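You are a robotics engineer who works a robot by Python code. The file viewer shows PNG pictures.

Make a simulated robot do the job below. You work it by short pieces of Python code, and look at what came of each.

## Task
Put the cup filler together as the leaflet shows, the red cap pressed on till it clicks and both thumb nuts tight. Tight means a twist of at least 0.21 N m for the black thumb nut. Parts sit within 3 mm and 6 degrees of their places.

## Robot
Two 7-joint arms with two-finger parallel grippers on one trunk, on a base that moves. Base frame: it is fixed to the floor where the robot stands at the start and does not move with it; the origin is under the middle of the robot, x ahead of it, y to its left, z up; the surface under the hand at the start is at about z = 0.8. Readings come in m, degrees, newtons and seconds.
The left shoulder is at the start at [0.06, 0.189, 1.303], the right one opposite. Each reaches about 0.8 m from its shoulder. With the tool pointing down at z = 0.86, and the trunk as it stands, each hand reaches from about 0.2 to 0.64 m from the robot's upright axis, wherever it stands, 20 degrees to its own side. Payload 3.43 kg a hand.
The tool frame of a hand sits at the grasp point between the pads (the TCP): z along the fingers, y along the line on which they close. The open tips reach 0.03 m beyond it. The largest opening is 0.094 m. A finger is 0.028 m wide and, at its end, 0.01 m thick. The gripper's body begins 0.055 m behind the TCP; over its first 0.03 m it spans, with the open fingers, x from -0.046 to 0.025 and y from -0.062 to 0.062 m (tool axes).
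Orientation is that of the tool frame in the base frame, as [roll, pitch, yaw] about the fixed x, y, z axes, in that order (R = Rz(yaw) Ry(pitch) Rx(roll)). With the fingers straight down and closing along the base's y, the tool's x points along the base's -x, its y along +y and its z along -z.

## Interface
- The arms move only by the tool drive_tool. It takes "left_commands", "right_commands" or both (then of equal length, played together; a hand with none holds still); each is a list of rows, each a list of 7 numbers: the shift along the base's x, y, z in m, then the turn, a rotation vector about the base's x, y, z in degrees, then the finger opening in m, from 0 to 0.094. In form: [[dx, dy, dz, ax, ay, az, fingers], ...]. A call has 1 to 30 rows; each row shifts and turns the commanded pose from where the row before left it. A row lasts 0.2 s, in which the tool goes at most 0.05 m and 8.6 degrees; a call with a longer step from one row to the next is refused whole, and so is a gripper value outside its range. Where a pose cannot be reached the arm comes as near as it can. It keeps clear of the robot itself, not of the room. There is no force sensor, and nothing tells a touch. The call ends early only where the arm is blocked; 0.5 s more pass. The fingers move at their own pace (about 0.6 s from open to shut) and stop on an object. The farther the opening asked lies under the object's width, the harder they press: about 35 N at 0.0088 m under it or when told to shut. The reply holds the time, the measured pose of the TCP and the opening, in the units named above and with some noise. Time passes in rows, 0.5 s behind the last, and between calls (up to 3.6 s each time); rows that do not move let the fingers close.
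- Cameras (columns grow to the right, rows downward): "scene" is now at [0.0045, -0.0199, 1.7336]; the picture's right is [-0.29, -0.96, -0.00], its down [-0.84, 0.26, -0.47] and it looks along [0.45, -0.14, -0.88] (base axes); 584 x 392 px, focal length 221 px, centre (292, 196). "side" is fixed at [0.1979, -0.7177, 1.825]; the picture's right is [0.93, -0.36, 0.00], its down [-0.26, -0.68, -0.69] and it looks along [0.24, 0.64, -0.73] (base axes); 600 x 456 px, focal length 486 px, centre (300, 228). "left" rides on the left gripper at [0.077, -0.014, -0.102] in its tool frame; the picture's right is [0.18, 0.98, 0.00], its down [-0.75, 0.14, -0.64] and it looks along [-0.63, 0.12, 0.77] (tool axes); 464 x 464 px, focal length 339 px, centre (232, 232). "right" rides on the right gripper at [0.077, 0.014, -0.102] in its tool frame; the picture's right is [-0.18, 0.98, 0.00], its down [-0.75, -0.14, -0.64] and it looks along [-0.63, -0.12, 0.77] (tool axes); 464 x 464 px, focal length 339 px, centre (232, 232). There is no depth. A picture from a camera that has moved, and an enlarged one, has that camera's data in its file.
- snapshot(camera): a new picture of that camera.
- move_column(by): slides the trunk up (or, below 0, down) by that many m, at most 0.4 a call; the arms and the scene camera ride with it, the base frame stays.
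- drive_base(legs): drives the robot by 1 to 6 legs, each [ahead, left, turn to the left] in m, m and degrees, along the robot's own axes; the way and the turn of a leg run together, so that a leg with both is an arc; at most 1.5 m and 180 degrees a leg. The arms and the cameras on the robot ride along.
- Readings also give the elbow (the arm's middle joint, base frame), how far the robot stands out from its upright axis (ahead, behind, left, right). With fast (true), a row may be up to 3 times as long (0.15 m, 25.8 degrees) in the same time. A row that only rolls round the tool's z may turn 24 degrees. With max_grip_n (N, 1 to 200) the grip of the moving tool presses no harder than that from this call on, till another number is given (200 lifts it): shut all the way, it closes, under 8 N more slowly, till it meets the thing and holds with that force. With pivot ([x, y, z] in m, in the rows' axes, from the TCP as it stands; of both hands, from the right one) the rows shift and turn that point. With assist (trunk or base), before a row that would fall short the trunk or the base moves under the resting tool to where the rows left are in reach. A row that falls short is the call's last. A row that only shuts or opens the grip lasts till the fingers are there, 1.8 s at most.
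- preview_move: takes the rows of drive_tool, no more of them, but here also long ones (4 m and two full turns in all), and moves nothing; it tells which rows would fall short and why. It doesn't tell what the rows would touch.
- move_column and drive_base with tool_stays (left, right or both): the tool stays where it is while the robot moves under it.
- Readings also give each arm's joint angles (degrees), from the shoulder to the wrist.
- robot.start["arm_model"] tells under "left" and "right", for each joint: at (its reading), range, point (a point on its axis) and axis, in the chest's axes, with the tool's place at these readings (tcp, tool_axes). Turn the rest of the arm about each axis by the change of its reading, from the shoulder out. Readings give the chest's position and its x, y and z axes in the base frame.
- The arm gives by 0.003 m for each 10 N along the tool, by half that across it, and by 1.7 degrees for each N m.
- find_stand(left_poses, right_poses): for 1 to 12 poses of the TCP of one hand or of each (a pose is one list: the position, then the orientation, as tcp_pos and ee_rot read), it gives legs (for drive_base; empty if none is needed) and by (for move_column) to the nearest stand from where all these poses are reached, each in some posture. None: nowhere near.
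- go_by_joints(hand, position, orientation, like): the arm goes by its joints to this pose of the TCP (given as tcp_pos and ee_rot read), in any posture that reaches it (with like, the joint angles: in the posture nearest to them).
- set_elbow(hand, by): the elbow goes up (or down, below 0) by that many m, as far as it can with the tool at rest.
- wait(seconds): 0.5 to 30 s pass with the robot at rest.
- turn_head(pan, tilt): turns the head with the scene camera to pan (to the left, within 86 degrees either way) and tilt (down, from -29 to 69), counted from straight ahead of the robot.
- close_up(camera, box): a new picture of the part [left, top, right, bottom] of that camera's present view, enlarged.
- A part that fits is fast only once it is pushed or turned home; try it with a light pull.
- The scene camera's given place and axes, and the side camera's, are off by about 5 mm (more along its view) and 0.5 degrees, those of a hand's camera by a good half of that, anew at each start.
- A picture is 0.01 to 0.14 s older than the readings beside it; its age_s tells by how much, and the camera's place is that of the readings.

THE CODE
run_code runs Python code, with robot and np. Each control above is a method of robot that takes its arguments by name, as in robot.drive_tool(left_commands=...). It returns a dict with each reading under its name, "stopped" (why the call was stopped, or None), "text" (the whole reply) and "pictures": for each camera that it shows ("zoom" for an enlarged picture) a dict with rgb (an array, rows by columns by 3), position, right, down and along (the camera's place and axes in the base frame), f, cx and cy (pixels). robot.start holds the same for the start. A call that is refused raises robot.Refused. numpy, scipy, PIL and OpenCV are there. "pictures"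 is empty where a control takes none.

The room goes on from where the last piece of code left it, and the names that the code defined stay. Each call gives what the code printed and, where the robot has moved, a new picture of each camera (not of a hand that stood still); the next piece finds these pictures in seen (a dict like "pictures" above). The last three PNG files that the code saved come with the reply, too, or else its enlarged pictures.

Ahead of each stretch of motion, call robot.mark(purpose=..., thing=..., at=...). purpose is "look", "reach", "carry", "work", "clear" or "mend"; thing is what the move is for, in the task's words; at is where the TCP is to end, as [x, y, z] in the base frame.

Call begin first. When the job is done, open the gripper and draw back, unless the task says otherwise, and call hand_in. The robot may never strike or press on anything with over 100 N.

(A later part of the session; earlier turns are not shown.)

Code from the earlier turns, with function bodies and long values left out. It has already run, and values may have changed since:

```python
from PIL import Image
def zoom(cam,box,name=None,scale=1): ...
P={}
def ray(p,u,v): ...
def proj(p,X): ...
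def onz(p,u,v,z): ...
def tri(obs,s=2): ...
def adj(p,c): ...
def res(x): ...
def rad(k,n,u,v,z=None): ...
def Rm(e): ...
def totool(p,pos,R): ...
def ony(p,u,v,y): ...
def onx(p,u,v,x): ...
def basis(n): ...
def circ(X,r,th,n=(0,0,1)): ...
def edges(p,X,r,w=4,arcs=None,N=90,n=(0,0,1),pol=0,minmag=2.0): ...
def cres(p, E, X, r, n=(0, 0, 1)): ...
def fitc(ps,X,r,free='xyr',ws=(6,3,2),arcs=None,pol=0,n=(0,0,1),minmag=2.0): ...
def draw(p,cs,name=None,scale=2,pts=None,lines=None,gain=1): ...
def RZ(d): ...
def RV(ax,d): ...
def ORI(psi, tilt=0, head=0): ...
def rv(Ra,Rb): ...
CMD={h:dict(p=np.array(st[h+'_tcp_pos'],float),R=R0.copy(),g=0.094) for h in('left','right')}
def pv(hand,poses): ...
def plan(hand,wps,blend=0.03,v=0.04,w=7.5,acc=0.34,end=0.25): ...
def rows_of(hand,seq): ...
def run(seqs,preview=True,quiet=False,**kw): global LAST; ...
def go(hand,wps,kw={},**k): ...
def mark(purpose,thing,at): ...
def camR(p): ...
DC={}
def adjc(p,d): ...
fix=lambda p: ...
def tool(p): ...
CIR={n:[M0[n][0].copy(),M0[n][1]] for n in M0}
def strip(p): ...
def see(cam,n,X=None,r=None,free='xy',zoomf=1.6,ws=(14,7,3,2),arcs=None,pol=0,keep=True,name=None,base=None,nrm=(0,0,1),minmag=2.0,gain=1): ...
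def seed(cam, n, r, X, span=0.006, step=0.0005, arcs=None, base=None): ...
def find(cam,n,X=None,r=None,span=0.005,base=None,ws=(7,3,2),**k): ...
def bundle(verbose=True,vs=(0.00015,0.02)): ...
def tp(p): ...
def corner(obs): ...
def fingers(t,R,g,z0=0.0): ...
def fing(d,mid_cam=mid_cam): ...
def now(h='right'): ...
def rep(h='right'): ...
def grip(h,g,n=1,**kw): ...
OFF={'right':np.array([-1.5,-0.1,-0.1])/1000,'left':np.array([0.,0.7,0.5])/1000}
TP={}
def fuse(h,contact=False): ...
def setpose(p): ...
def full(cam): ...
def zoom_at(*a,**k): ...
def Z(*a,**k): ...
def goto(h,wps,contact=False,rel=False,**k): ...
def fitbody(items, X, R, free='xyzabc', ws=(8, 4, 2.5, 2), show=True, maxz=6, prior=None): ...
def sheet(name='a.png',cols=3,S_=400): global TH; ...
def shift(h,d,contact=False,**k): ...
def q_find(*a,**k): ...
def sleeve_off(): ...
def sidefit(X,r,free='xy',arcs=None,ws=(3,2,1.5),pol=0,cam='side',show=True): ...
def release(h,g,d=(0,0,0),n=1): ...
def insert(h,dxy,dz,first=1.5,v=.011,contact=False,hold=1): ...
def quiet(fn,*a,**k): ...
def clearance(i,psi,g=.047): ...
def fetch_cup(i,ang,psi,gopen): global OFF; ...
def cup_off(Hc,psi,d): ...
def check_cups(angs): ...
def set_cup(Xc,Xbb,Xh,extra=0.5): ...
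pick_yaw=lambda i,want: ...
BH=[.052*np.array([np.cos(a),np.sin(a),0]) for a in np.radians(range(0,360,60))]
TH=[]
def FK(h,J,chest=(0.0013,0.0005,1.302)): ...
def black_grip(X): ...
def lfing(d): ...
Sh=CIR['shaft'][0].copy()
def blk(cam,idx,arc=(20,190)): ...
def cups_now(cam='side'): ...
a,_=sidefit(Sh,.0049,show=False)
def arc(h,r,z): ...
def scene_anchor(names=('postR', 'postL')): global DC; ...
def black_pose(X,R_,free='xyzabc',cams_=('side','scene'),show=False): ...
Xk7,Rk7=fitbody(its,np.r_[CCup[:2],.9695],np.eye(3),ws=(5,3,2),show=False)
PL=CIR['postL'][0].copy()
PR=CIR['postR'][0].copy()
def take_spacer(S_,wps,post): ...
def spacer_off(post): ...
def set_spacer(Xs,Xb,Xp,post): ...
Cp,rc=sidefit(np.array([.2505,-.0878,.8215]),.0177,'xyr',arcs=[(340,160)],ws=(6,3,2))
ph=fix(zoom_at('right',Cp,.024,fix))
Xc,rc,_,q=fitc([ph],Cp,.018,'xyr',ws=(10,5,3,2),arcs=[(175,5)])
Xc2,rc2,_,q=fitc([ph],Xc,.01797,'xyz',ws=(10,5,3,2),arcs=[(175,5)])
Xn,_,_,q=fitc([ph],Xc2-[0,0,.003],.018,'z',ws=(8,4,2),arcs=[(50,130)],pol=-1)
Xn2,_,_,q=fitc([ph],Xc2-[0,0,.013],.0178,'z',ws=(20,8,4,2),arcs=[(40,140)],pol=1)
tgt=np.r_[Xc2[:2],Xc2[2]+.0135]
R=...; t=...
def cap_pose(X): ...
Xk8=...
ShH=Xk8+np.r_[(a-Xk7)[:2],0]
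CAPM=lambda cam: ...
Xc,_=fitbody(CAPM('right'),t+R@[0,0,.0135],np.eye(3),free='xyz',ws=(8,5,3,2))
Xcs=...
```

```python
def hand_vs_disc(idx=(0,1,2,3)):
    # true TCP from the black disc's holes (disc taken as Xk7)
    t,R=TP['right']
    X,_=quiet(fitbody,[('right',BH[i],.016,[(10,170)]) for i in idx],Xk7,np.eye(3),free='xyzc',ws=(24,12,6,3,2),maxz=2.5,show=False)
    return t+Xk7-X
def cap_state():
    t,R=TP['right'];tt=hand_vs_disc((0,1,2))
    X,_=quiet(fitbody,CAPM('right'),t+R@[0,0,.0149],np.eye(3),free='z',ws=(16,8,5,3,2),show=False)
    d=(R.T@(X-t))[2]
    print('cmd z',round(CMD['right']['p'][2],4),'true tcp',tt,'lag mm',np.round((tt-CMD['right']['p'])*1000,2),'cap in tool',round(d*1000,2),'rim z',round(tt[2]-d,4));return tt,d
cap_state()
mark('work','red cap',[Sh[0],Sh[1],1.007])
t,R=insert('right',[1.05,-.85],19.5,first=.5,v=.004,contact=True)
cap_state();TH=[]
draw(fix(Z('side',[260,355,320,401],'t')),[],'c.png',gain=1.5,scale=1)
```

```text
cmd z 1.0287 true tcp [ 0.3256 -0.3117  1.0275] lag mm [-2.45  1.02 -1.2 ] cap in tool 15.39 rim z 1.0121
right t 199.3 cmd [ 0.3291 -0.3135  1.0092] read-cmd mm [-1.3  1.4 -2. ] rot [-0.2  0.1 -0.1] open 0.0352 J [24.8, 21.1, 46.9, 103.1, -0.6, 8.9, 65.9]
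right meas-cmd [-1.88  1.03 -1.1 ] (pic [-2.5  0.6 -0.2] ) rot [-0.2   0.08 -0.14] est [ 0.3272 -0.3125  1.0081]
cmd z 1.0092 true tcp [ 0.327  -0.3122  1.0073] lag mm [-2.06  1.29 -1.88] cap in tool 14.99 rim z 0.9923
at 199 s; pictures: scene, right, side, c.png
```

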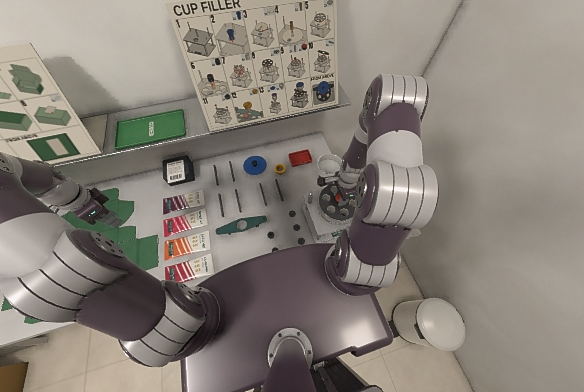

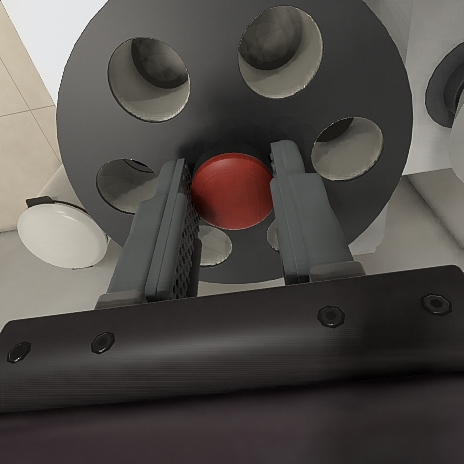

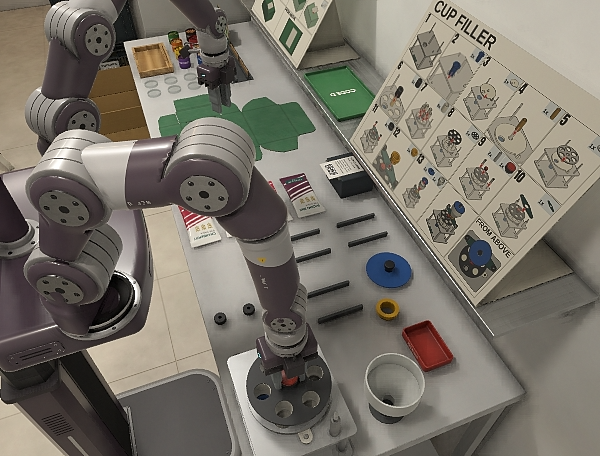

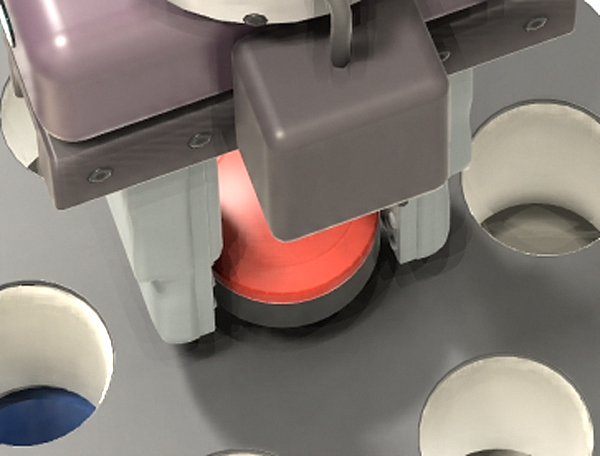

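```python
shift('right',[0,0,-7],contact=True,v=.003)
tt,d=cap_state();TH=[]
Image.fromarray(full('right')['rgb'][100:260,160:310]).resize((300,320)).save('a.png')
```

```text
right t 200.5 cmd [ 0.3291 -0.3135  1.0022] read-cmd mm [-1.7  0.6  4.3] rot [-0.1  0.1 -0.1] open 0.0352 J [24.9, 21.7, 46.9, 102.6, -0.3, 8.8, 65.6]
right meas-cmd [-2.44  1.13  4.37] (pic [-3.2  1.6  4.4] ) rot [-0.13  0.08 -0.18] est [ 0.3266 -0.3124  1.0066]
cmd z 1.0022 true tcp [ 0.3265 -0.3125  1.006 ] lag mm [-2.53  1.04  3.78] cap in tool 15.02 rim z 0.991
at 201 s; pictures: scene, side, a.png
```

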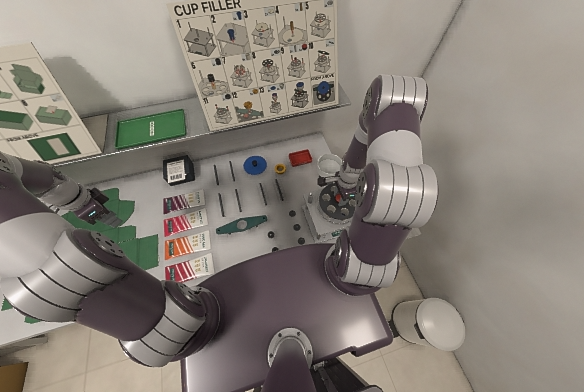

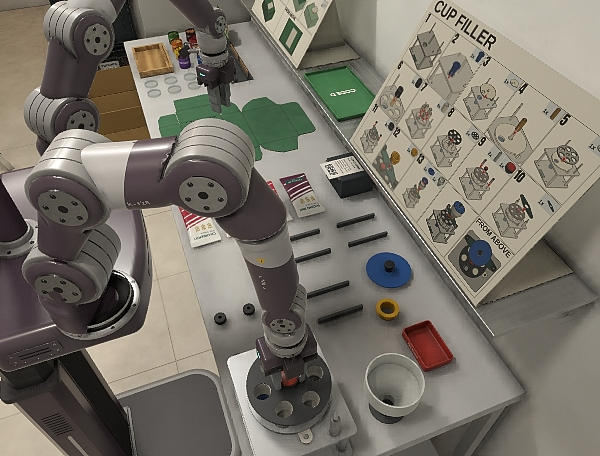

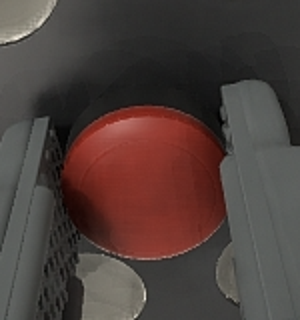

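```python
shift('right',[0,0,-3.5],contact=True,v=.003)
tt,d=cap_state()
shift('right',[0,0,(tt[2]+.0015+.003-CMD['right']['p'][2])*1000],contact=True,v=.005)
tt,d=cap_state();TH=[]
Image.fromarray(full('right')['rgb'][100:260,160:310]).resize((300,320)).save('a.png')
```

```text
right t 201.4 cmd [ 0.3291 -0.3135  0.9987] read-cmd mm [-1.7  0.7  7.8] rot [-0.3  0.  -0.3] open 0.0352 J [24.8, 21.8, 46.9, 102.5, -1.1, 8.8, 66.6]
right meas-cmd [-2.28  0.98  7.87] (pic [-2.9  1.2  7.9] ) rot [-0.35 -0.01 -0.37] est [ 0.3268 -0.3126  1.0066]
cmd z 0.9987 true tcp [ 0.3265 -0.3124  1.0061] lag mm [-2.56  1.17  7.36] cap in tool 14.97 rim z 0.9911
right t 202.5 cmd [ 0.3291 -0.3135  1.0106] read-cmd mm [-1.6  0.6 -4.1] rot [-0.1  0.1 -0.3] open 0.0352 J [24.8, 21.2, 47.0, 103.2, -0.8, 8.6, 66.3]
right meas-cmd [-1.68  0.27 -4.01] (pic [-1.8 -0.1 -4. ] ) rot [-0.2   0.06 -0.3 ] est [ 0.3274 -0.3133  1.0066]
cmd z 1.0106 true tcp [ 0.3265 -0.3125  1.006 ] lag mm [-2.54  1.07 -4.54] cap in tool 15.01 rim z 0.991
at 203 s; pictures: scene, side, a.png
```

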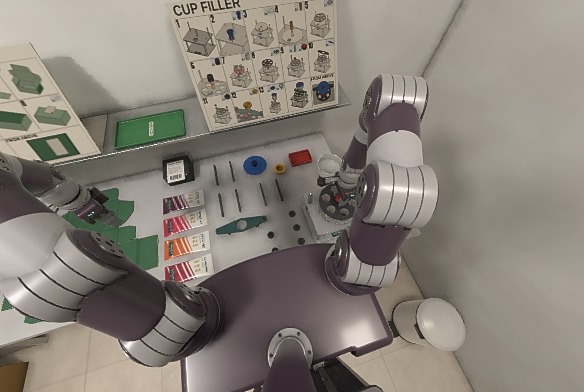

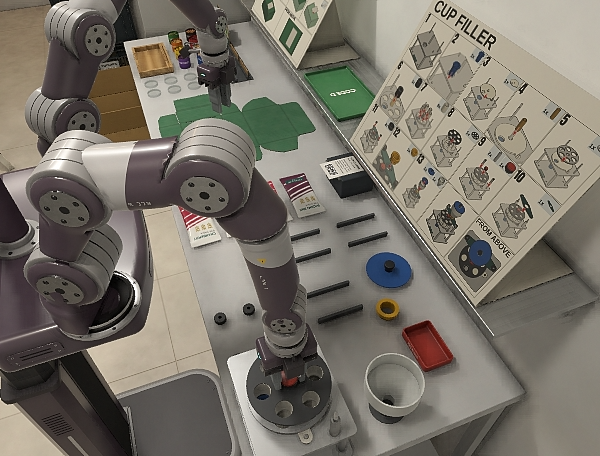

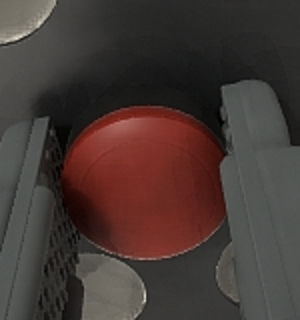

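```python
mark('clear','red cap',[.3265,-.3125,1.06]);release('right',.046,(0,0,-3))
Bc=CIR['bridge'][0].copy();print(Bc,CIR['bridge_L'],CIR['bridge_R'],CIR['bridge'][1])
mark('reach','green bridge',Bc+[.0245,0,.021])
OFF['right']=np.array([-1.5,1.5,-0.6])/1000
tgt=Bc+[.0245,0,.052]
t,R=goto('right',[([.3265,-.3125,1.062],None,.046),([.36,-.15,1.062],None,.036),(np.r_[tgt[:2],.95],None,.033),(tgt,)],blend=[.02,.06,.04],kw=dict(quiet=True))
Xb,rb=q_find('right','bridge',free='xyr',span=.004,arcs=[(350,190)],keep=False)
sheet()
p=fix(Z('right',[40,0,330,290],'bv'));draw(p,[(Xb,rb)],'b.png',gain=1.4,pts=[Xb+[.031,0,0],Xb-[.031,0,0]])
```

```text
[0.4017 0.0872 0.825 ] [array([0.4017, 0.1872, 0.825 ]), np.float64(0.004978816660857715)] [array([ 0.4016, -0.0128,  0.825 ]), np.float64(0.004913561042046177)] 0.02280447445532936
right meas-cmd [-2.13  2.54 -1.47] (pic [-3.   2.7 -2.2] ) rot [-0.22  0.23  0.03] est [0.4259 0.0876 0.8766]
bridge right [0.4026 0.0872 0.825 ] d 46.08 off [ 0.05 -0.36  0.  ] (36, 0.35) 49
at 207 s; pictures: scene, right, side, a.png, b.png
```

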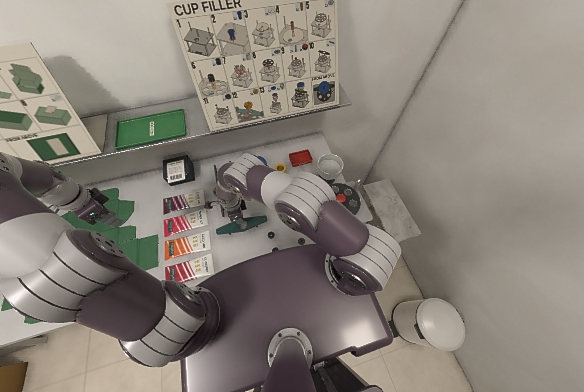

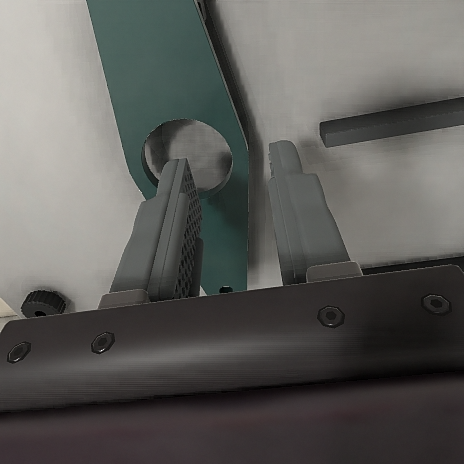

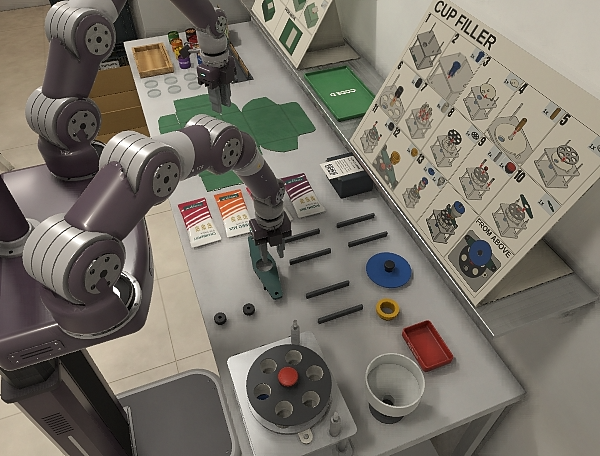

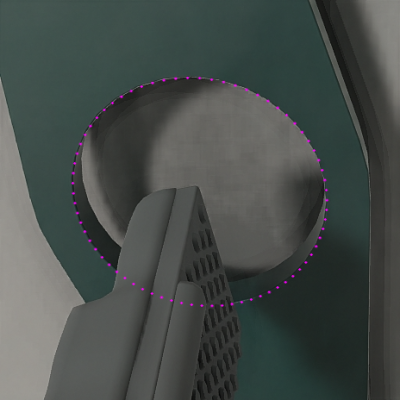

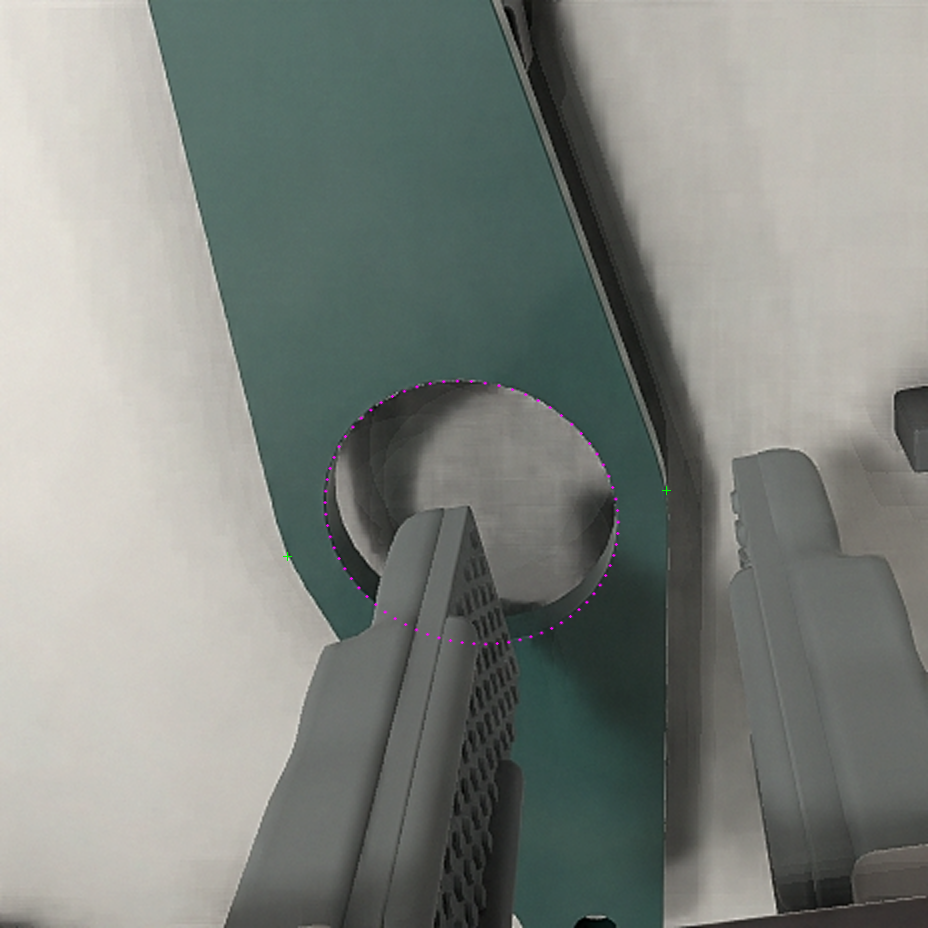

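```python
tgt=np.r_[Xb[:2]+[.0244,0.0004],.8468]
t,R=goto('right',[(tgt,)],rel=True,v=.016,kw=dict(quiet=True))
grip('right',0.0,max_grip_n=45)
BM=(PL+PR)/2
mark('carry','green bridge',[BM[0]+.0244,BM[1],1.006])
OFF['right']=np.array([-1.8,0.8,-0.8])/1000
hov=np.r_[BM[:2]+[.0244,0],1.0015+.006+.0085+.021]
t,R=goto('right',[(np.r_[tgt[:2],.95],),([.412,-.03,1.06],),(np.r_[hov[:2],1.06],),(hov,)],blend=[.05,.05,.012],v=.035,acc=.22,end=.18)
Xb,rb=q_find('right','t',t+R@[0,-.0244,.021],.0229,free='xyz',span=.003,arcs=[(40,200)],keep=False);print('in tool',R.T@(Xb-t)*1000)
sheet()
Z('side',[280,370,380,446],'t','b.png',1.5);Z('scene',[295,160,375,214],'t2','c.png',1.5)
```

```text
right meas-cmd [-1.89  1.35 -1.35] (pic [-2.6  1.2 -0.4] ) rot [-0.22  0.19  0.04] est [0.427  0.0872 0.8467]
right t 209.2 cmd [0.4288 0.0856 0.8478] read-cmd mm [-1.4  1.9 -2.4] rot [-0.2  0.2  0.1] open 0.012 J [-36.9, 75.0, 26.4, 50.9, -0.1, 27.8, 126.9]
right t 213.6 cmd [ 0.4045 -0.3133  1.0378] read-cmd mm [-1.1  1.7 -0.9] rot [-0.1 -0.   0.1] open 0.0119 J [19.8, 25.5, 39.1, 93.0, -0.1, 22.4, 70.2]
right meas-cmd [-1.54  1.29 -1.02] (pic [-2.   0.9 -1.1] ) rot [-0.17  0.04  0.09] est [ 0.4028 -0.3122  1.0369]
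t right [ 0.3783 -0.3118  1.0164] d 45.8 off [0.11 0.35 0.51] (26, 0.57) 40
in tool [  0.5522 -24.4926  20.4904]
at 214 s; pictures: scene, right, side, a.png, b.png, c.png
```

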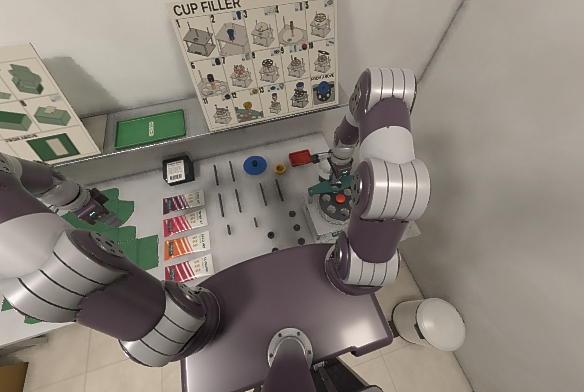

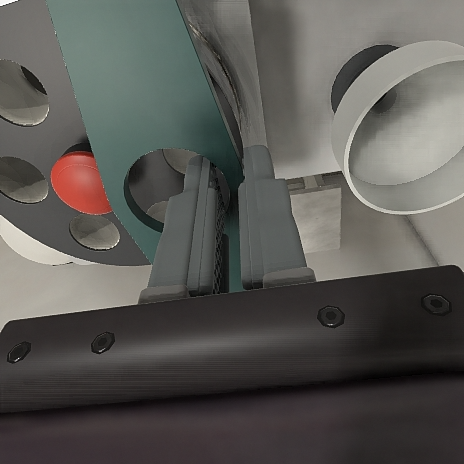

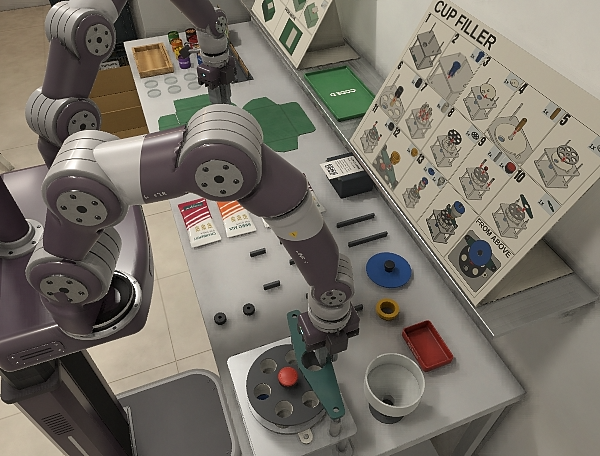

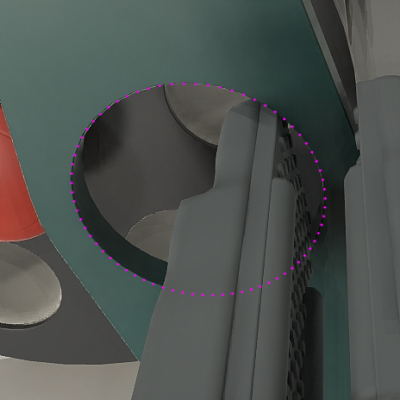

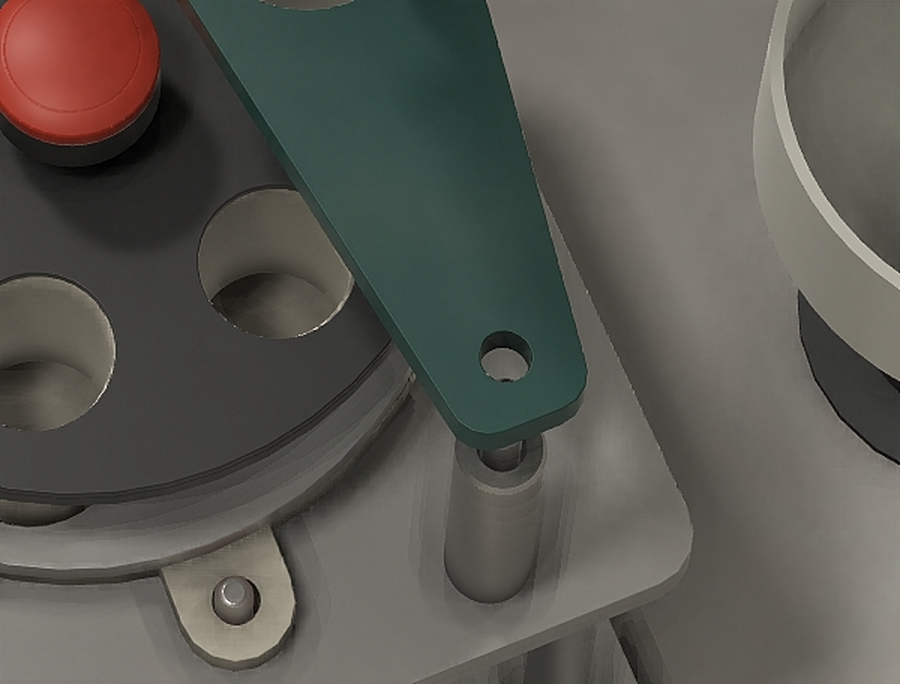

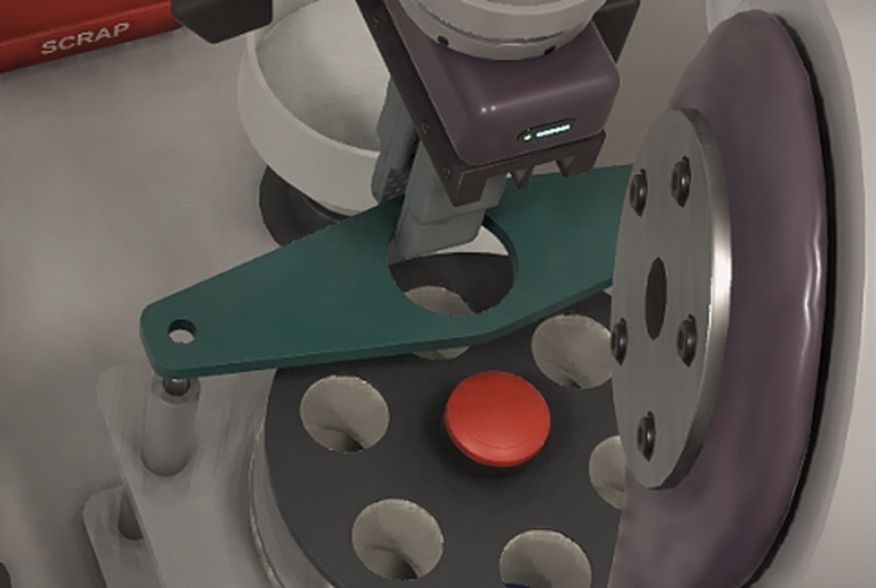

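```python
Xa,_=fitbody([('scene',BH[i],.016,[(60,230)]) for i in(2,3)],Xk7,Rk7,free='xy',ws=(5,3,2),show=False)
DC['scene']=DC['scene']+np.r_[camR(full('scene')).T@(Xk7-Xa),0,0,0]
def bridge_pose(X,free='xyzac'):
    its=[('side',[0,-.1,0],.00495,[(0,359)]),('side',[0,.1,0],.00495,[(0,359)]),('side',[0,0,0],.0229,[(150,310)]),('scene',[0,.1,0],.00495,[(60,230)]),('scene',[0,0,0],.0229,[(80,230)])]
    Xb,Rb=fitbody(its,X,np.eye(3),free=free,ws=(6,4,2.5,2),show=False)
    print('L',(Xb+Rb@[0,.1,0]-PL)*1000,'R',(Xb+Rb@[0,-.1,0]-PR)*1000);return Xb,Rb
Xb2,Rb2=bridge_pose(Xb)
tt=hand_vs_disc((2,3));print('true tcp',tt,'bridge by hand',(Xb+tt-t-BM)*1000)
im1=draw(fix(Z('side',[265,295,355,425],'t')),[(Xb2+Rb2@[0,s_*.1,0],.00495) for s_ in(-1,1)]+[(Xb2,.0229),(PR,.003),(PL,.003)],'b.png',scale=2,gain=1.3)
```

```text
pose [ 0.3275 -0.3137  0.9687] rot [ 0.13  0.15 -0.12] change [0.25 0.14 0.   0.   0.   0.  ] [(54, 55), (54, 55)]
pose [ 0.3774 -0.3116  1.0167] rot [-0.03  0.    0.03] change [-0.95  0.2   0.33 -0.03  0.    0.03] [(99, 116), (118, 120), (43, 53), (40, 52), (42, 48)]
L [-1.1113  0.9749 15.7848] R [-0.7589  0.8558 15.9329]
true tcp [ 0.4019 -0.3123  1.0369] bridge by hand [-0.9073  0.6459 15.5242]
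at 214 s; pictures: b.png
```

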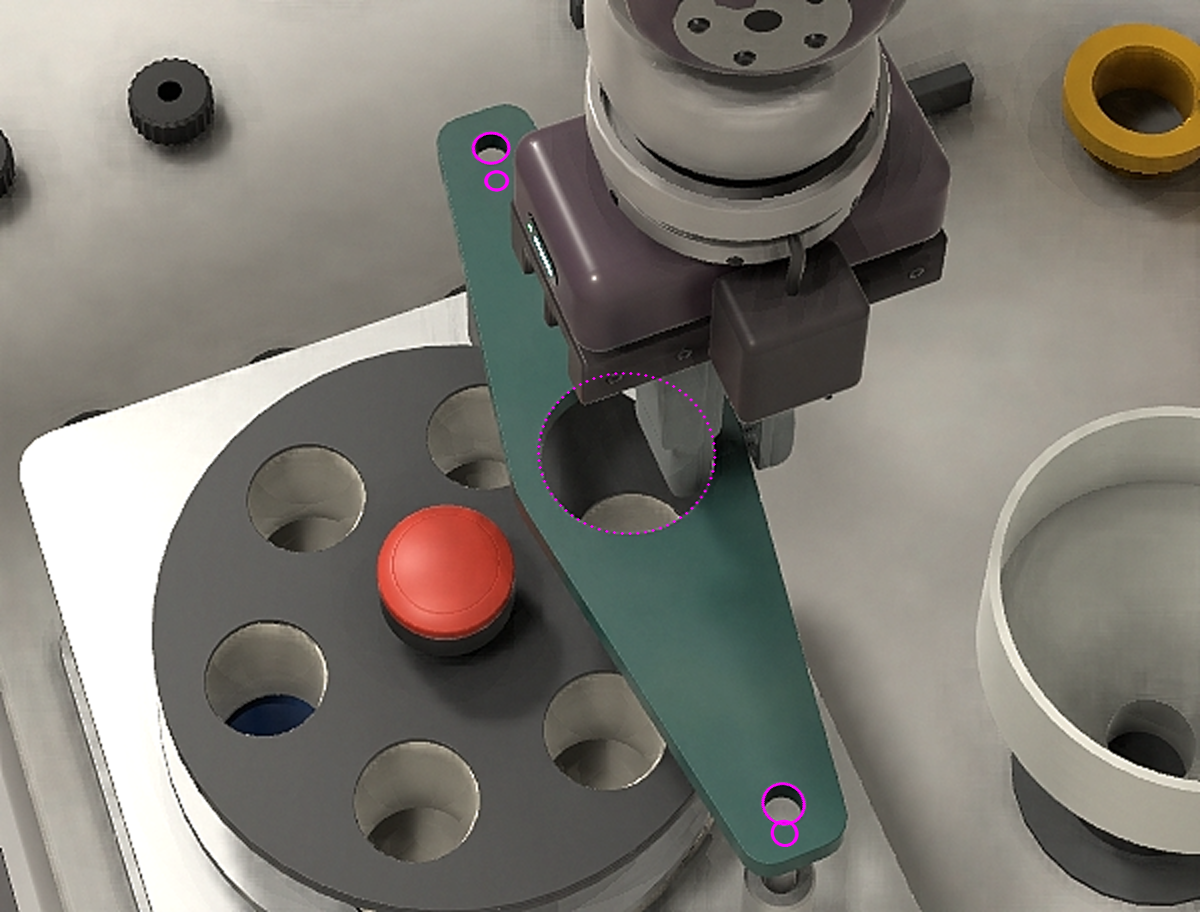

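```python
t,R=insert('right',[.9,-.8],30.3,first=2,v=.006,contact=True)
tt=hand_vs_disc((2,3));print('true tcp',tt,'lag',(tt-CMD['right']['p'])*1000)
Xb,rb=q_find('right','t',t+R@[0.0005,-.0245,.0205],.0229,free='xyz',span=.002,arcs=[(40,200)],keep=False);print('in tool',R.T@(Xb-t)*1000,'bridge',Xb+tt-t);TH=[]
Z('side',[265,305,365,435],'t','b.png',1.5)
```

```text
right t 216.0 cmd [ 0.4054 -0.3141  1.0075] read-cmd mm [-2.7  2.3 -1.2] rot [-0.1 -0.  -0. ] open 0.0119 J [19.7, 30.4, 40.3, 90.0, -0.3, 19.2, 70.5]
right meas-cmd [-2.62  1.86 -1.03] (pic [-2.5  1.4 -0.9] ) rot [-0.17  0.03  0.  ] est [ 0.4028 -0.3122  1.0065]
true tcp [ 0.4035 -0.3129  1.0064] lag [-1.9362  1.1975 -1.1427]
t right [ 0.3783 -0.3116  0.9862] d 45.8 off [0.04 0.15 0.24] (31, 0.38) 41
in tool [  0.6513 -24.4599  20.2569] bridge [ 0.379  -0.3123  0.9861]
at 216 s; pictures: scene, right, side, b.png
```

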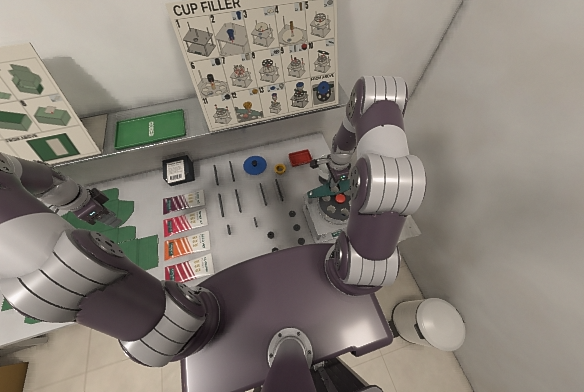

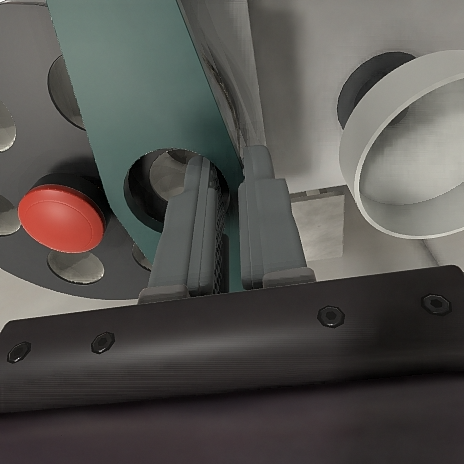

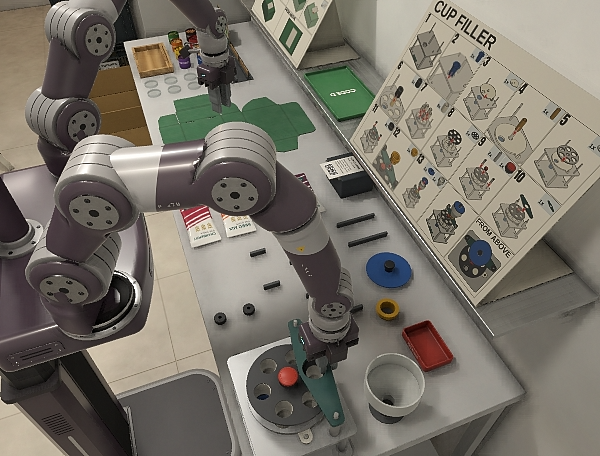

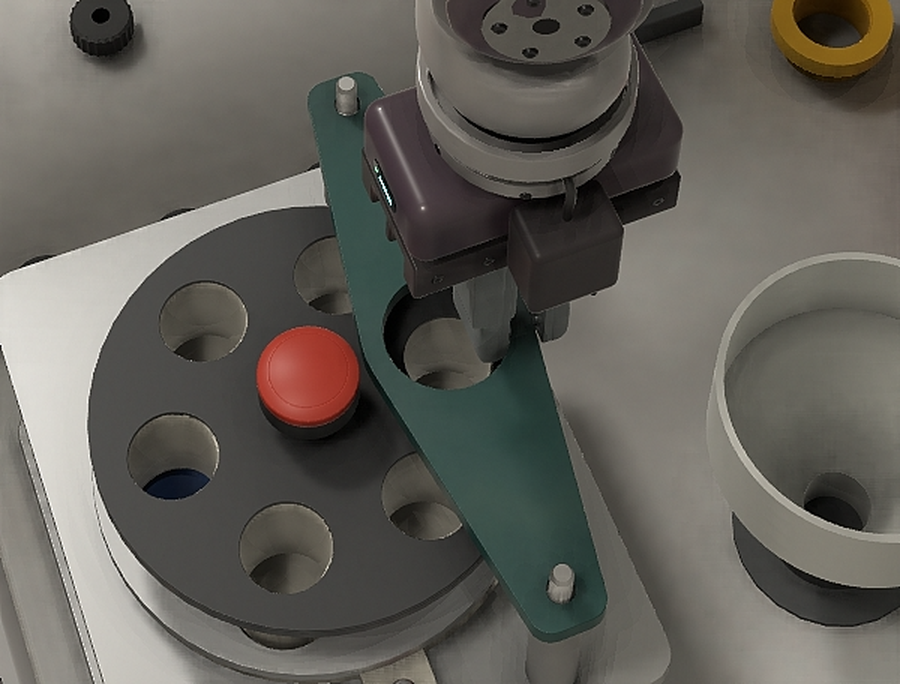

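```python
mark('clear','green bridge',[.403,-.313,1.06]);release('right',.026,(0,0,-1))
NA=CIR['nutA_i'][0].copy();NB=CIR['nutB_i'][0].copy();print(NA,NB)
def take_nut(N,wps,psi):
    mark('reach','thumb nut',N+[0,0,.017])
    OFF['right']=np.array([-1.5,1.5,-1.0])/1000
    t,R=goto('right',wps+[(np.r_[N[:2],.93],ORI(psi),.044),(N+[0,0,.044],)],blend=[.02,.05,.04][-len(wps)-1:],w=8.3,kw=dict(quiet=True))
    Xn,_=q_find('right','t',N,.00437,free='xyz',span=.004,keep=False)
    Xn2,_=q_find('right','t',N,.00437,free='xy',span=.004,keep=False)
    return Xn,Xn2
Xn,Xn2=take_nut(NA,[([.403,-.313,1.062],None,.026),([.345,-.13,1.05],ORI(-45),.044)],10)
print('table by nut B');q_find('right','t',NB,.00437,free='xyz',span=.004,keep=False) if False else None
Xb3,Rb3=fitbody([('side',[0,0,0],.0229,[(170,350)]),('scene',[0,0,0],.0229,[(80,230)])],np.r_[BM[:2],.985],np.eye(3),free='xyz',ws=(5,3,2),show=False)
sheet()
draw(fix(Z('right',[185,95,285,195],'t')),[(Xn2,.00437),(Xn2,.0148),(np.r_[Xn2[:2],.8003],.0148)],'b.png',gain=2,scale=1.5)
```

```text
[ 0.324  -0.0234  0.8162] [ 0.251  -0.0237  0.8162]
right meas-cmd [-0.74  3.8  -0.55] (pic [-0.5  3.4 -0.3] ) rot [ 0.18 -0.23  0.14] est [ 0.3244 -0.0223  0.8604]
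t right [ 0.3238 -0.0236  0.8165] d 8.74 off [-0.24  0.14  0.28] (88, 0.1) 90
t right [ 0.3239 -0.0236  0.8162] d 8.74 off [-0.09  0.14  0.  ] (87, 0.13) 90
table by nut B
pose [ 0.38   -0.3098  0.9796] rot [0. 0. 0.] change [ 1.69  2.64 -5.4   0.    0.    0.  ] [(53, 58), (1, 2)]
at 221 s; pictures: scene, right, side, a.png, b.png
```

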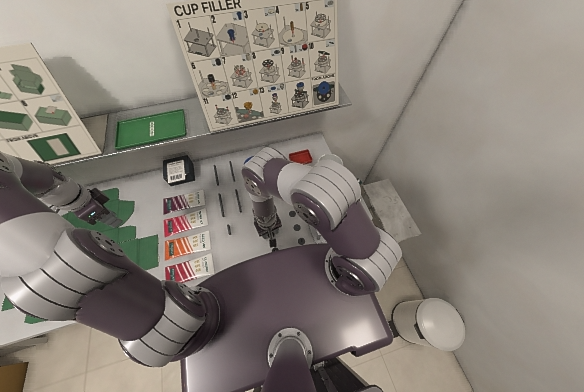

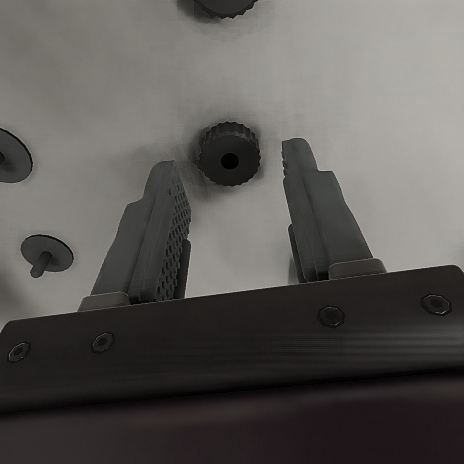

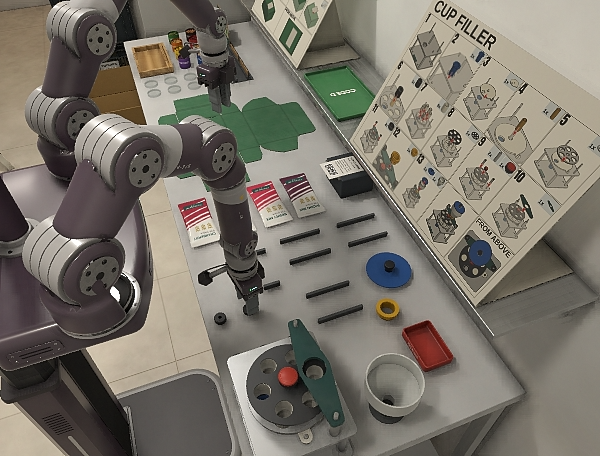

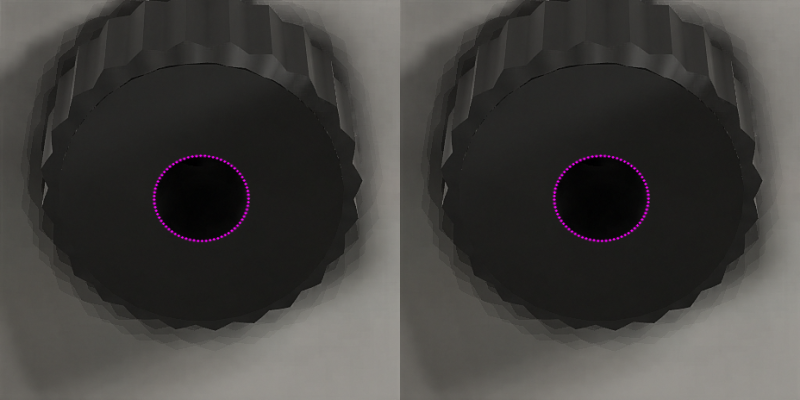

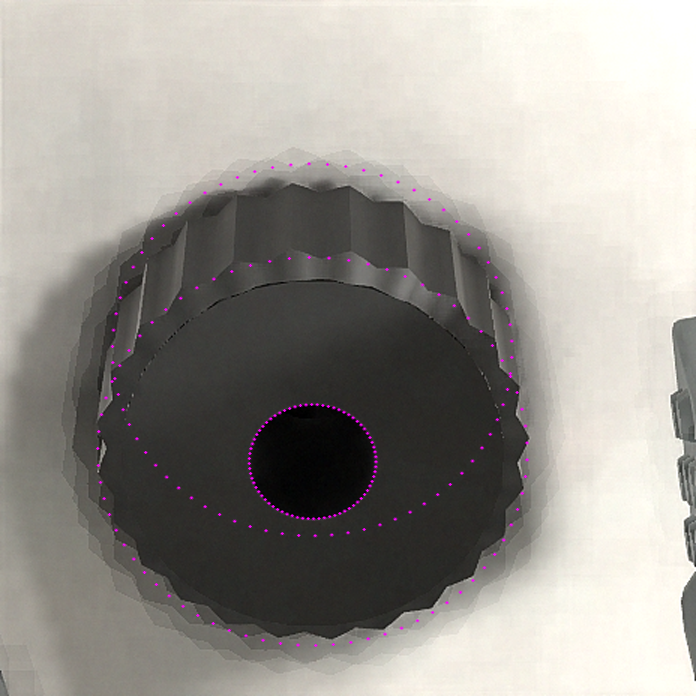

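```python
def nut_to_post(Xn,post,psi,via):
    tgt=np.r_[Xn[:2],Xn[2]+.017]
    t,R=goto('right',[(tgt,)],rel=True,v=.016,kw=dict(quiet=True))
    grip('right',0.0,max_grip_n=45)
    mark('carry','thumb nut',np.r_[post[:2],1.018])
    OFF['right']=np.array([-1.6,1.0,-0.8])/1000
    hov=np.r_[post[:2],1.0015+.017+.033]
    t,R=goto('right',[(np.r_[tgt[:2],.97],),via,(np.r_[post[:2],1.075],ORI(psi)),(hov,)],blend=[.05,.04,.012],v=.04,w=8.3,acc=.25,end=.25)
    return nut_off(post,psi)
def nut_off(post,psi):
    t,R=TP['right'];cd=(180+psi)%360
    Xn,_=q_find('right','t',t+R@[0,0,.017],.00437,free='xyz',span=.002,keep=False,gain=2)
    Xp,_=q_find('right','t',np.r_[post[:2],.985],.00495,free='xy',span=.003,keep=False,arcs=[(cd-80,cd+80)],gain=1.5)
    print('nut in tool',R.T@(Xn-t)*1000,'nut - bridge hole',(Xn-Xp)*1000)
    sheet()
    draw(fix(zoom_at('right',np.r_[post[:2],.995],.018,fix)),[(Xp,.00495),(np.r_[Xp[:2],.9875],.004),(np.r_[Xp[:2],.998],.004)],'b.png',gain=1.5)
    return Xn,Xp
Xn,Xp=nut_to_post(Xn,PL,148,([.34,-.09,1.06],ORI(80)))
```

```text
right meas-cmd [-1.96  0.62 -0.89] (pic [-1.2  1.6 -0.9] ) rot [ 0.1  -0.1   0.15] est [ 0.3234 -0.0247  0.8334]
right t 223.6 cmd [ 0.3249 -0.0262  0.8343] read-cmd mm [-2.5  0.2 -0.5] rot [-0.02  0.1  -0.  ] open 0.0281 J [-31.9, 51.6, 60.4, 64.7, 0.8, 3.3, 21.0]
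right t 228.5 cmd [ 0.38   -0.2135  1.0523] read-cmd mm [-0.5  1.9 -1.4] rot [-0.06  0.28  0.1 ] open 0.0281 J [4.2, 11.1, 52.4, 95.2, -0.3, 21.4, -152.0]
right meas-cmd [-0.74  1.83 -1.54] (pic [-0.9  1.7 -1.7] ) rot [-0.05  0.21  0.09] est [ 0.3788 -0.2122  1.0512]
t right [ 0.3782 -0.212   1.0337] d 8.74 off [-0.22  0.18 -0.45] (90, 0.09) 90
t right [ 0.3794 -0.2128  0.985 ] d 9.9 off [ 0.   -0.02  0.  ] (31, 0.4) 41
nut in tool [-0.623   0.1717 17.447 ] nut - bridge hole [-1.2736  0.7721 48.7196]
at 229 s; pictures: scene, right, side, a.png, b.png
```

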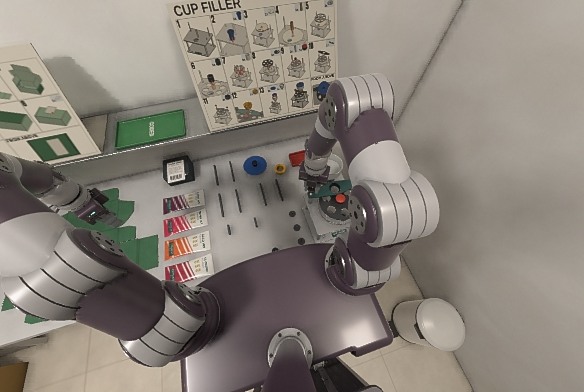

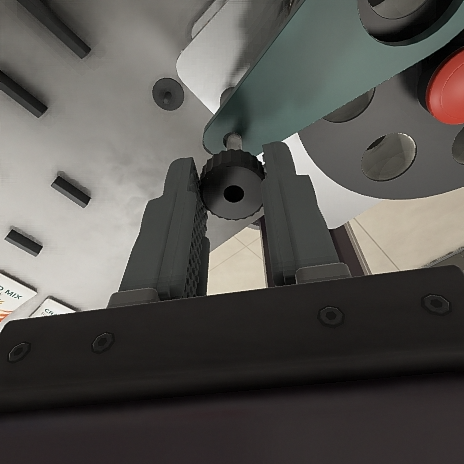

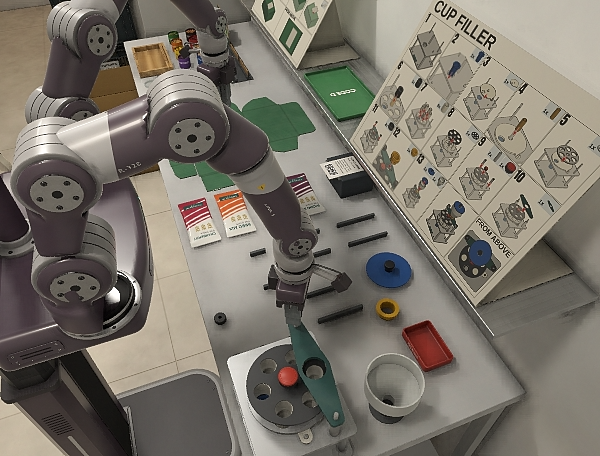

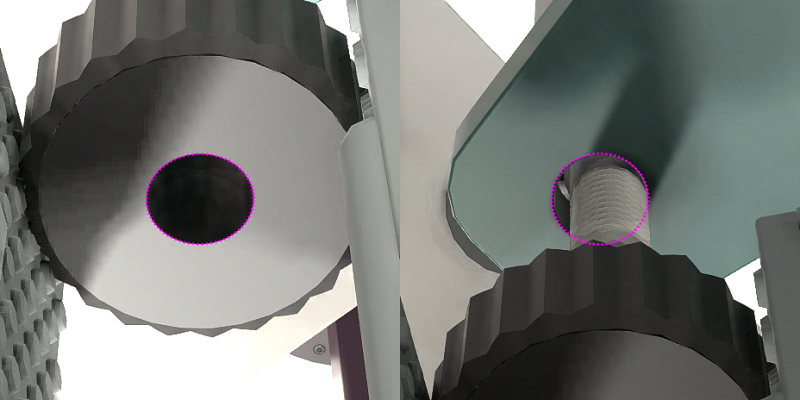

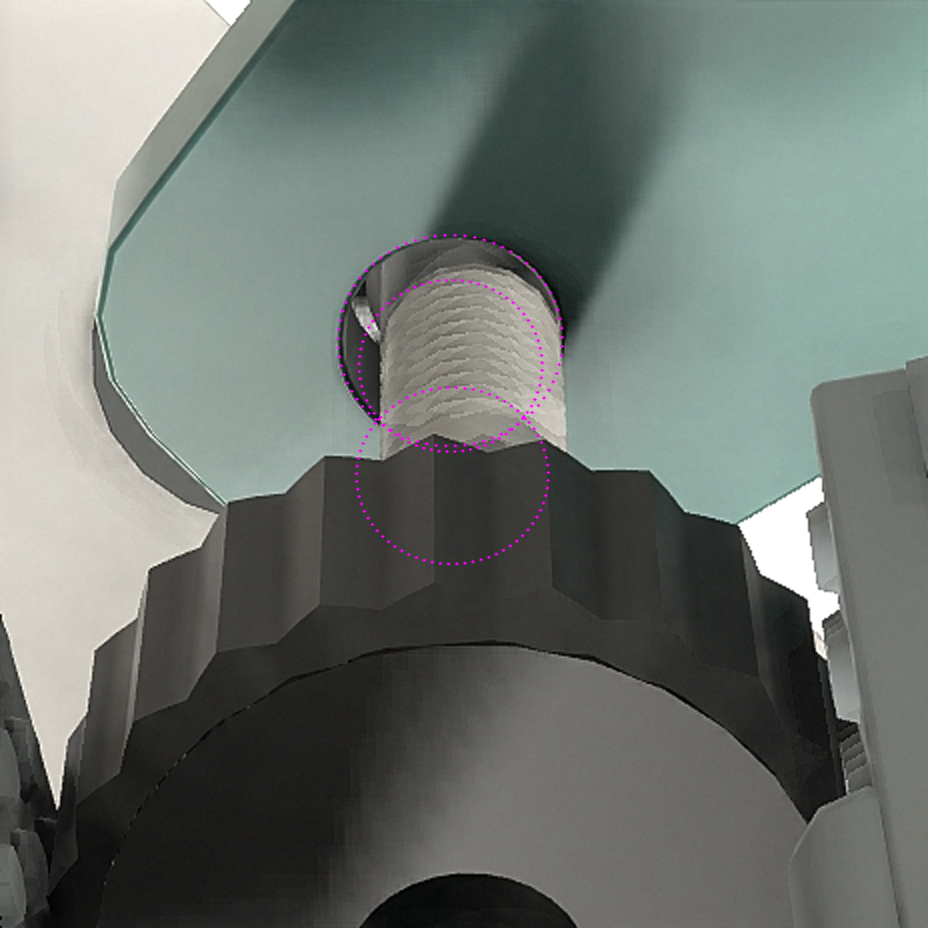

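```python
mark('work','thumb nut',np.r_[PL[:2],1.018])
t,R=insert('right',[.7,-1.55],21,first=3,v=.005,contact=True)
def nut_look(name='b.png'):
    t,R=TP['right']
    Xn,_=quiet(find,'right','t',t+R@[-.0005,0,.0174],.00437,free='xyz',span=.002,keep=False);TH.clear()
    print('nut in tool',R.T@(Xn-t)*1000,'nut top',Xn)
    Z('right',[180,120,290,230],'t');Image.fromarray(np.clip(P['t']['rgb']*1.6,0,255).astype(np.uint8)).save(name);return Xn
nut_look()
Z('side',[265,295,325,341],'t','c.png',1)
```

```text
right t 230.6 cmd [ 0.3807 -0.2151  1.0313] read-cmd mm [-0.1  2.1 -1.2] rot [-0.12  0.19  0.  ] open 0.0281 J [4.4, 14.4, 53.7, 93.3, -0.3, 18.6, -152.2]
right meas-cmd [-1.33  2.19 -1.11] (pic [-2.5  2.3 -1. ] ) rot [-0.07  0.19  0.04] est [ 0.3794 -0.2129  1.0302]
nut in tool [-0.5872  0.1743 17.3955] nut top [ 0.3788 -0.2127  1.0128]
at 231 s; pictures: scene, right, side, b.png, c.png
```

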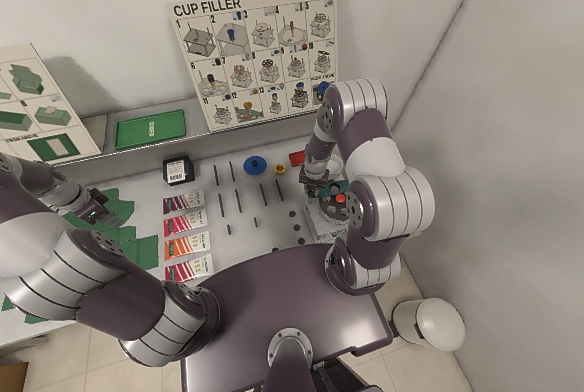

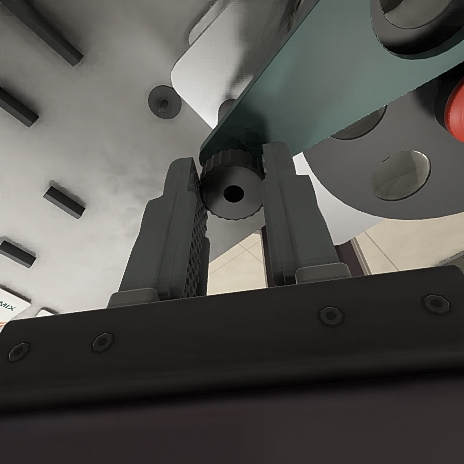

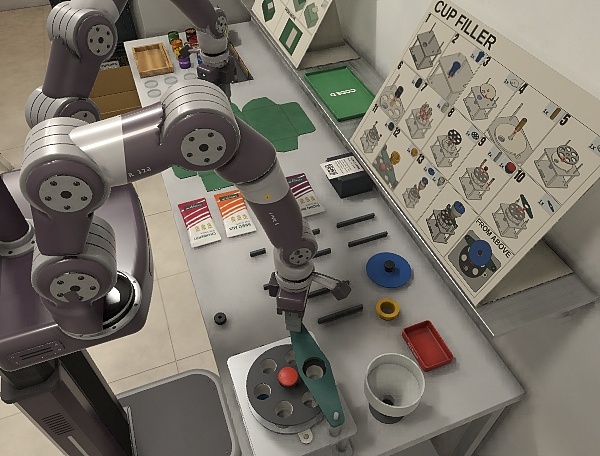

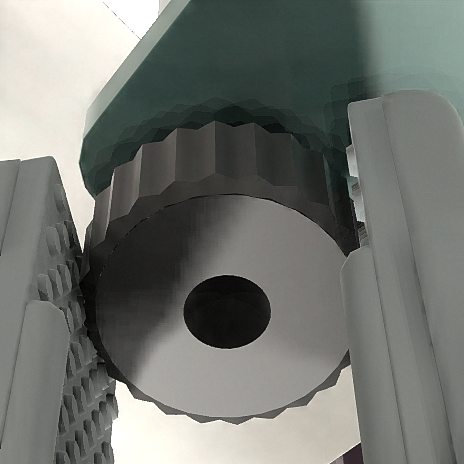

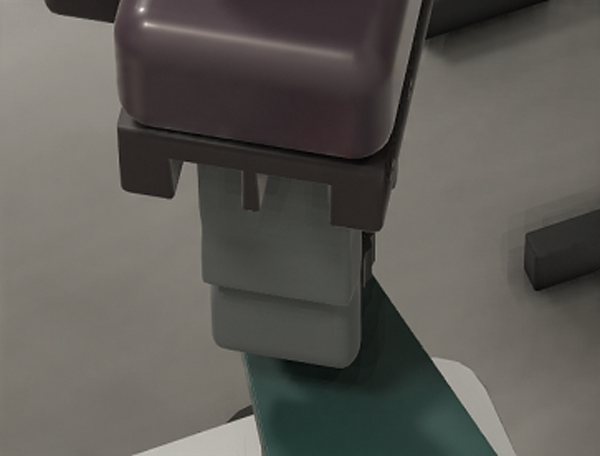

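```python
t,R=shift('right',[0,0,-7],contact=True,v=.004)
nut_look()
```

```text
right t 232.0 cmd [ 0.3807 -0.2151  1.0243] read-cmd mm [-1.   2.5  0. ] rot [-0.25  0.16 -0.  ] open 0.0281 J [4.3, 15.5, 54.1, 92.6, -0.7, 17.7, -151.6]
right meas-cmd [-0.94  1.99 -0.59] (pic [-0.8  1.5 -1.2] ) rot [-0.21  0.16 -0.04] est [ 0.3798 -0.2131  1.0237]
nut in tool [-0.5124  0.1942 17.301 ] nut top [ 0.3792 -0.213   1.0064]
at 232 s; pictures: scene, right, side, b.png
```

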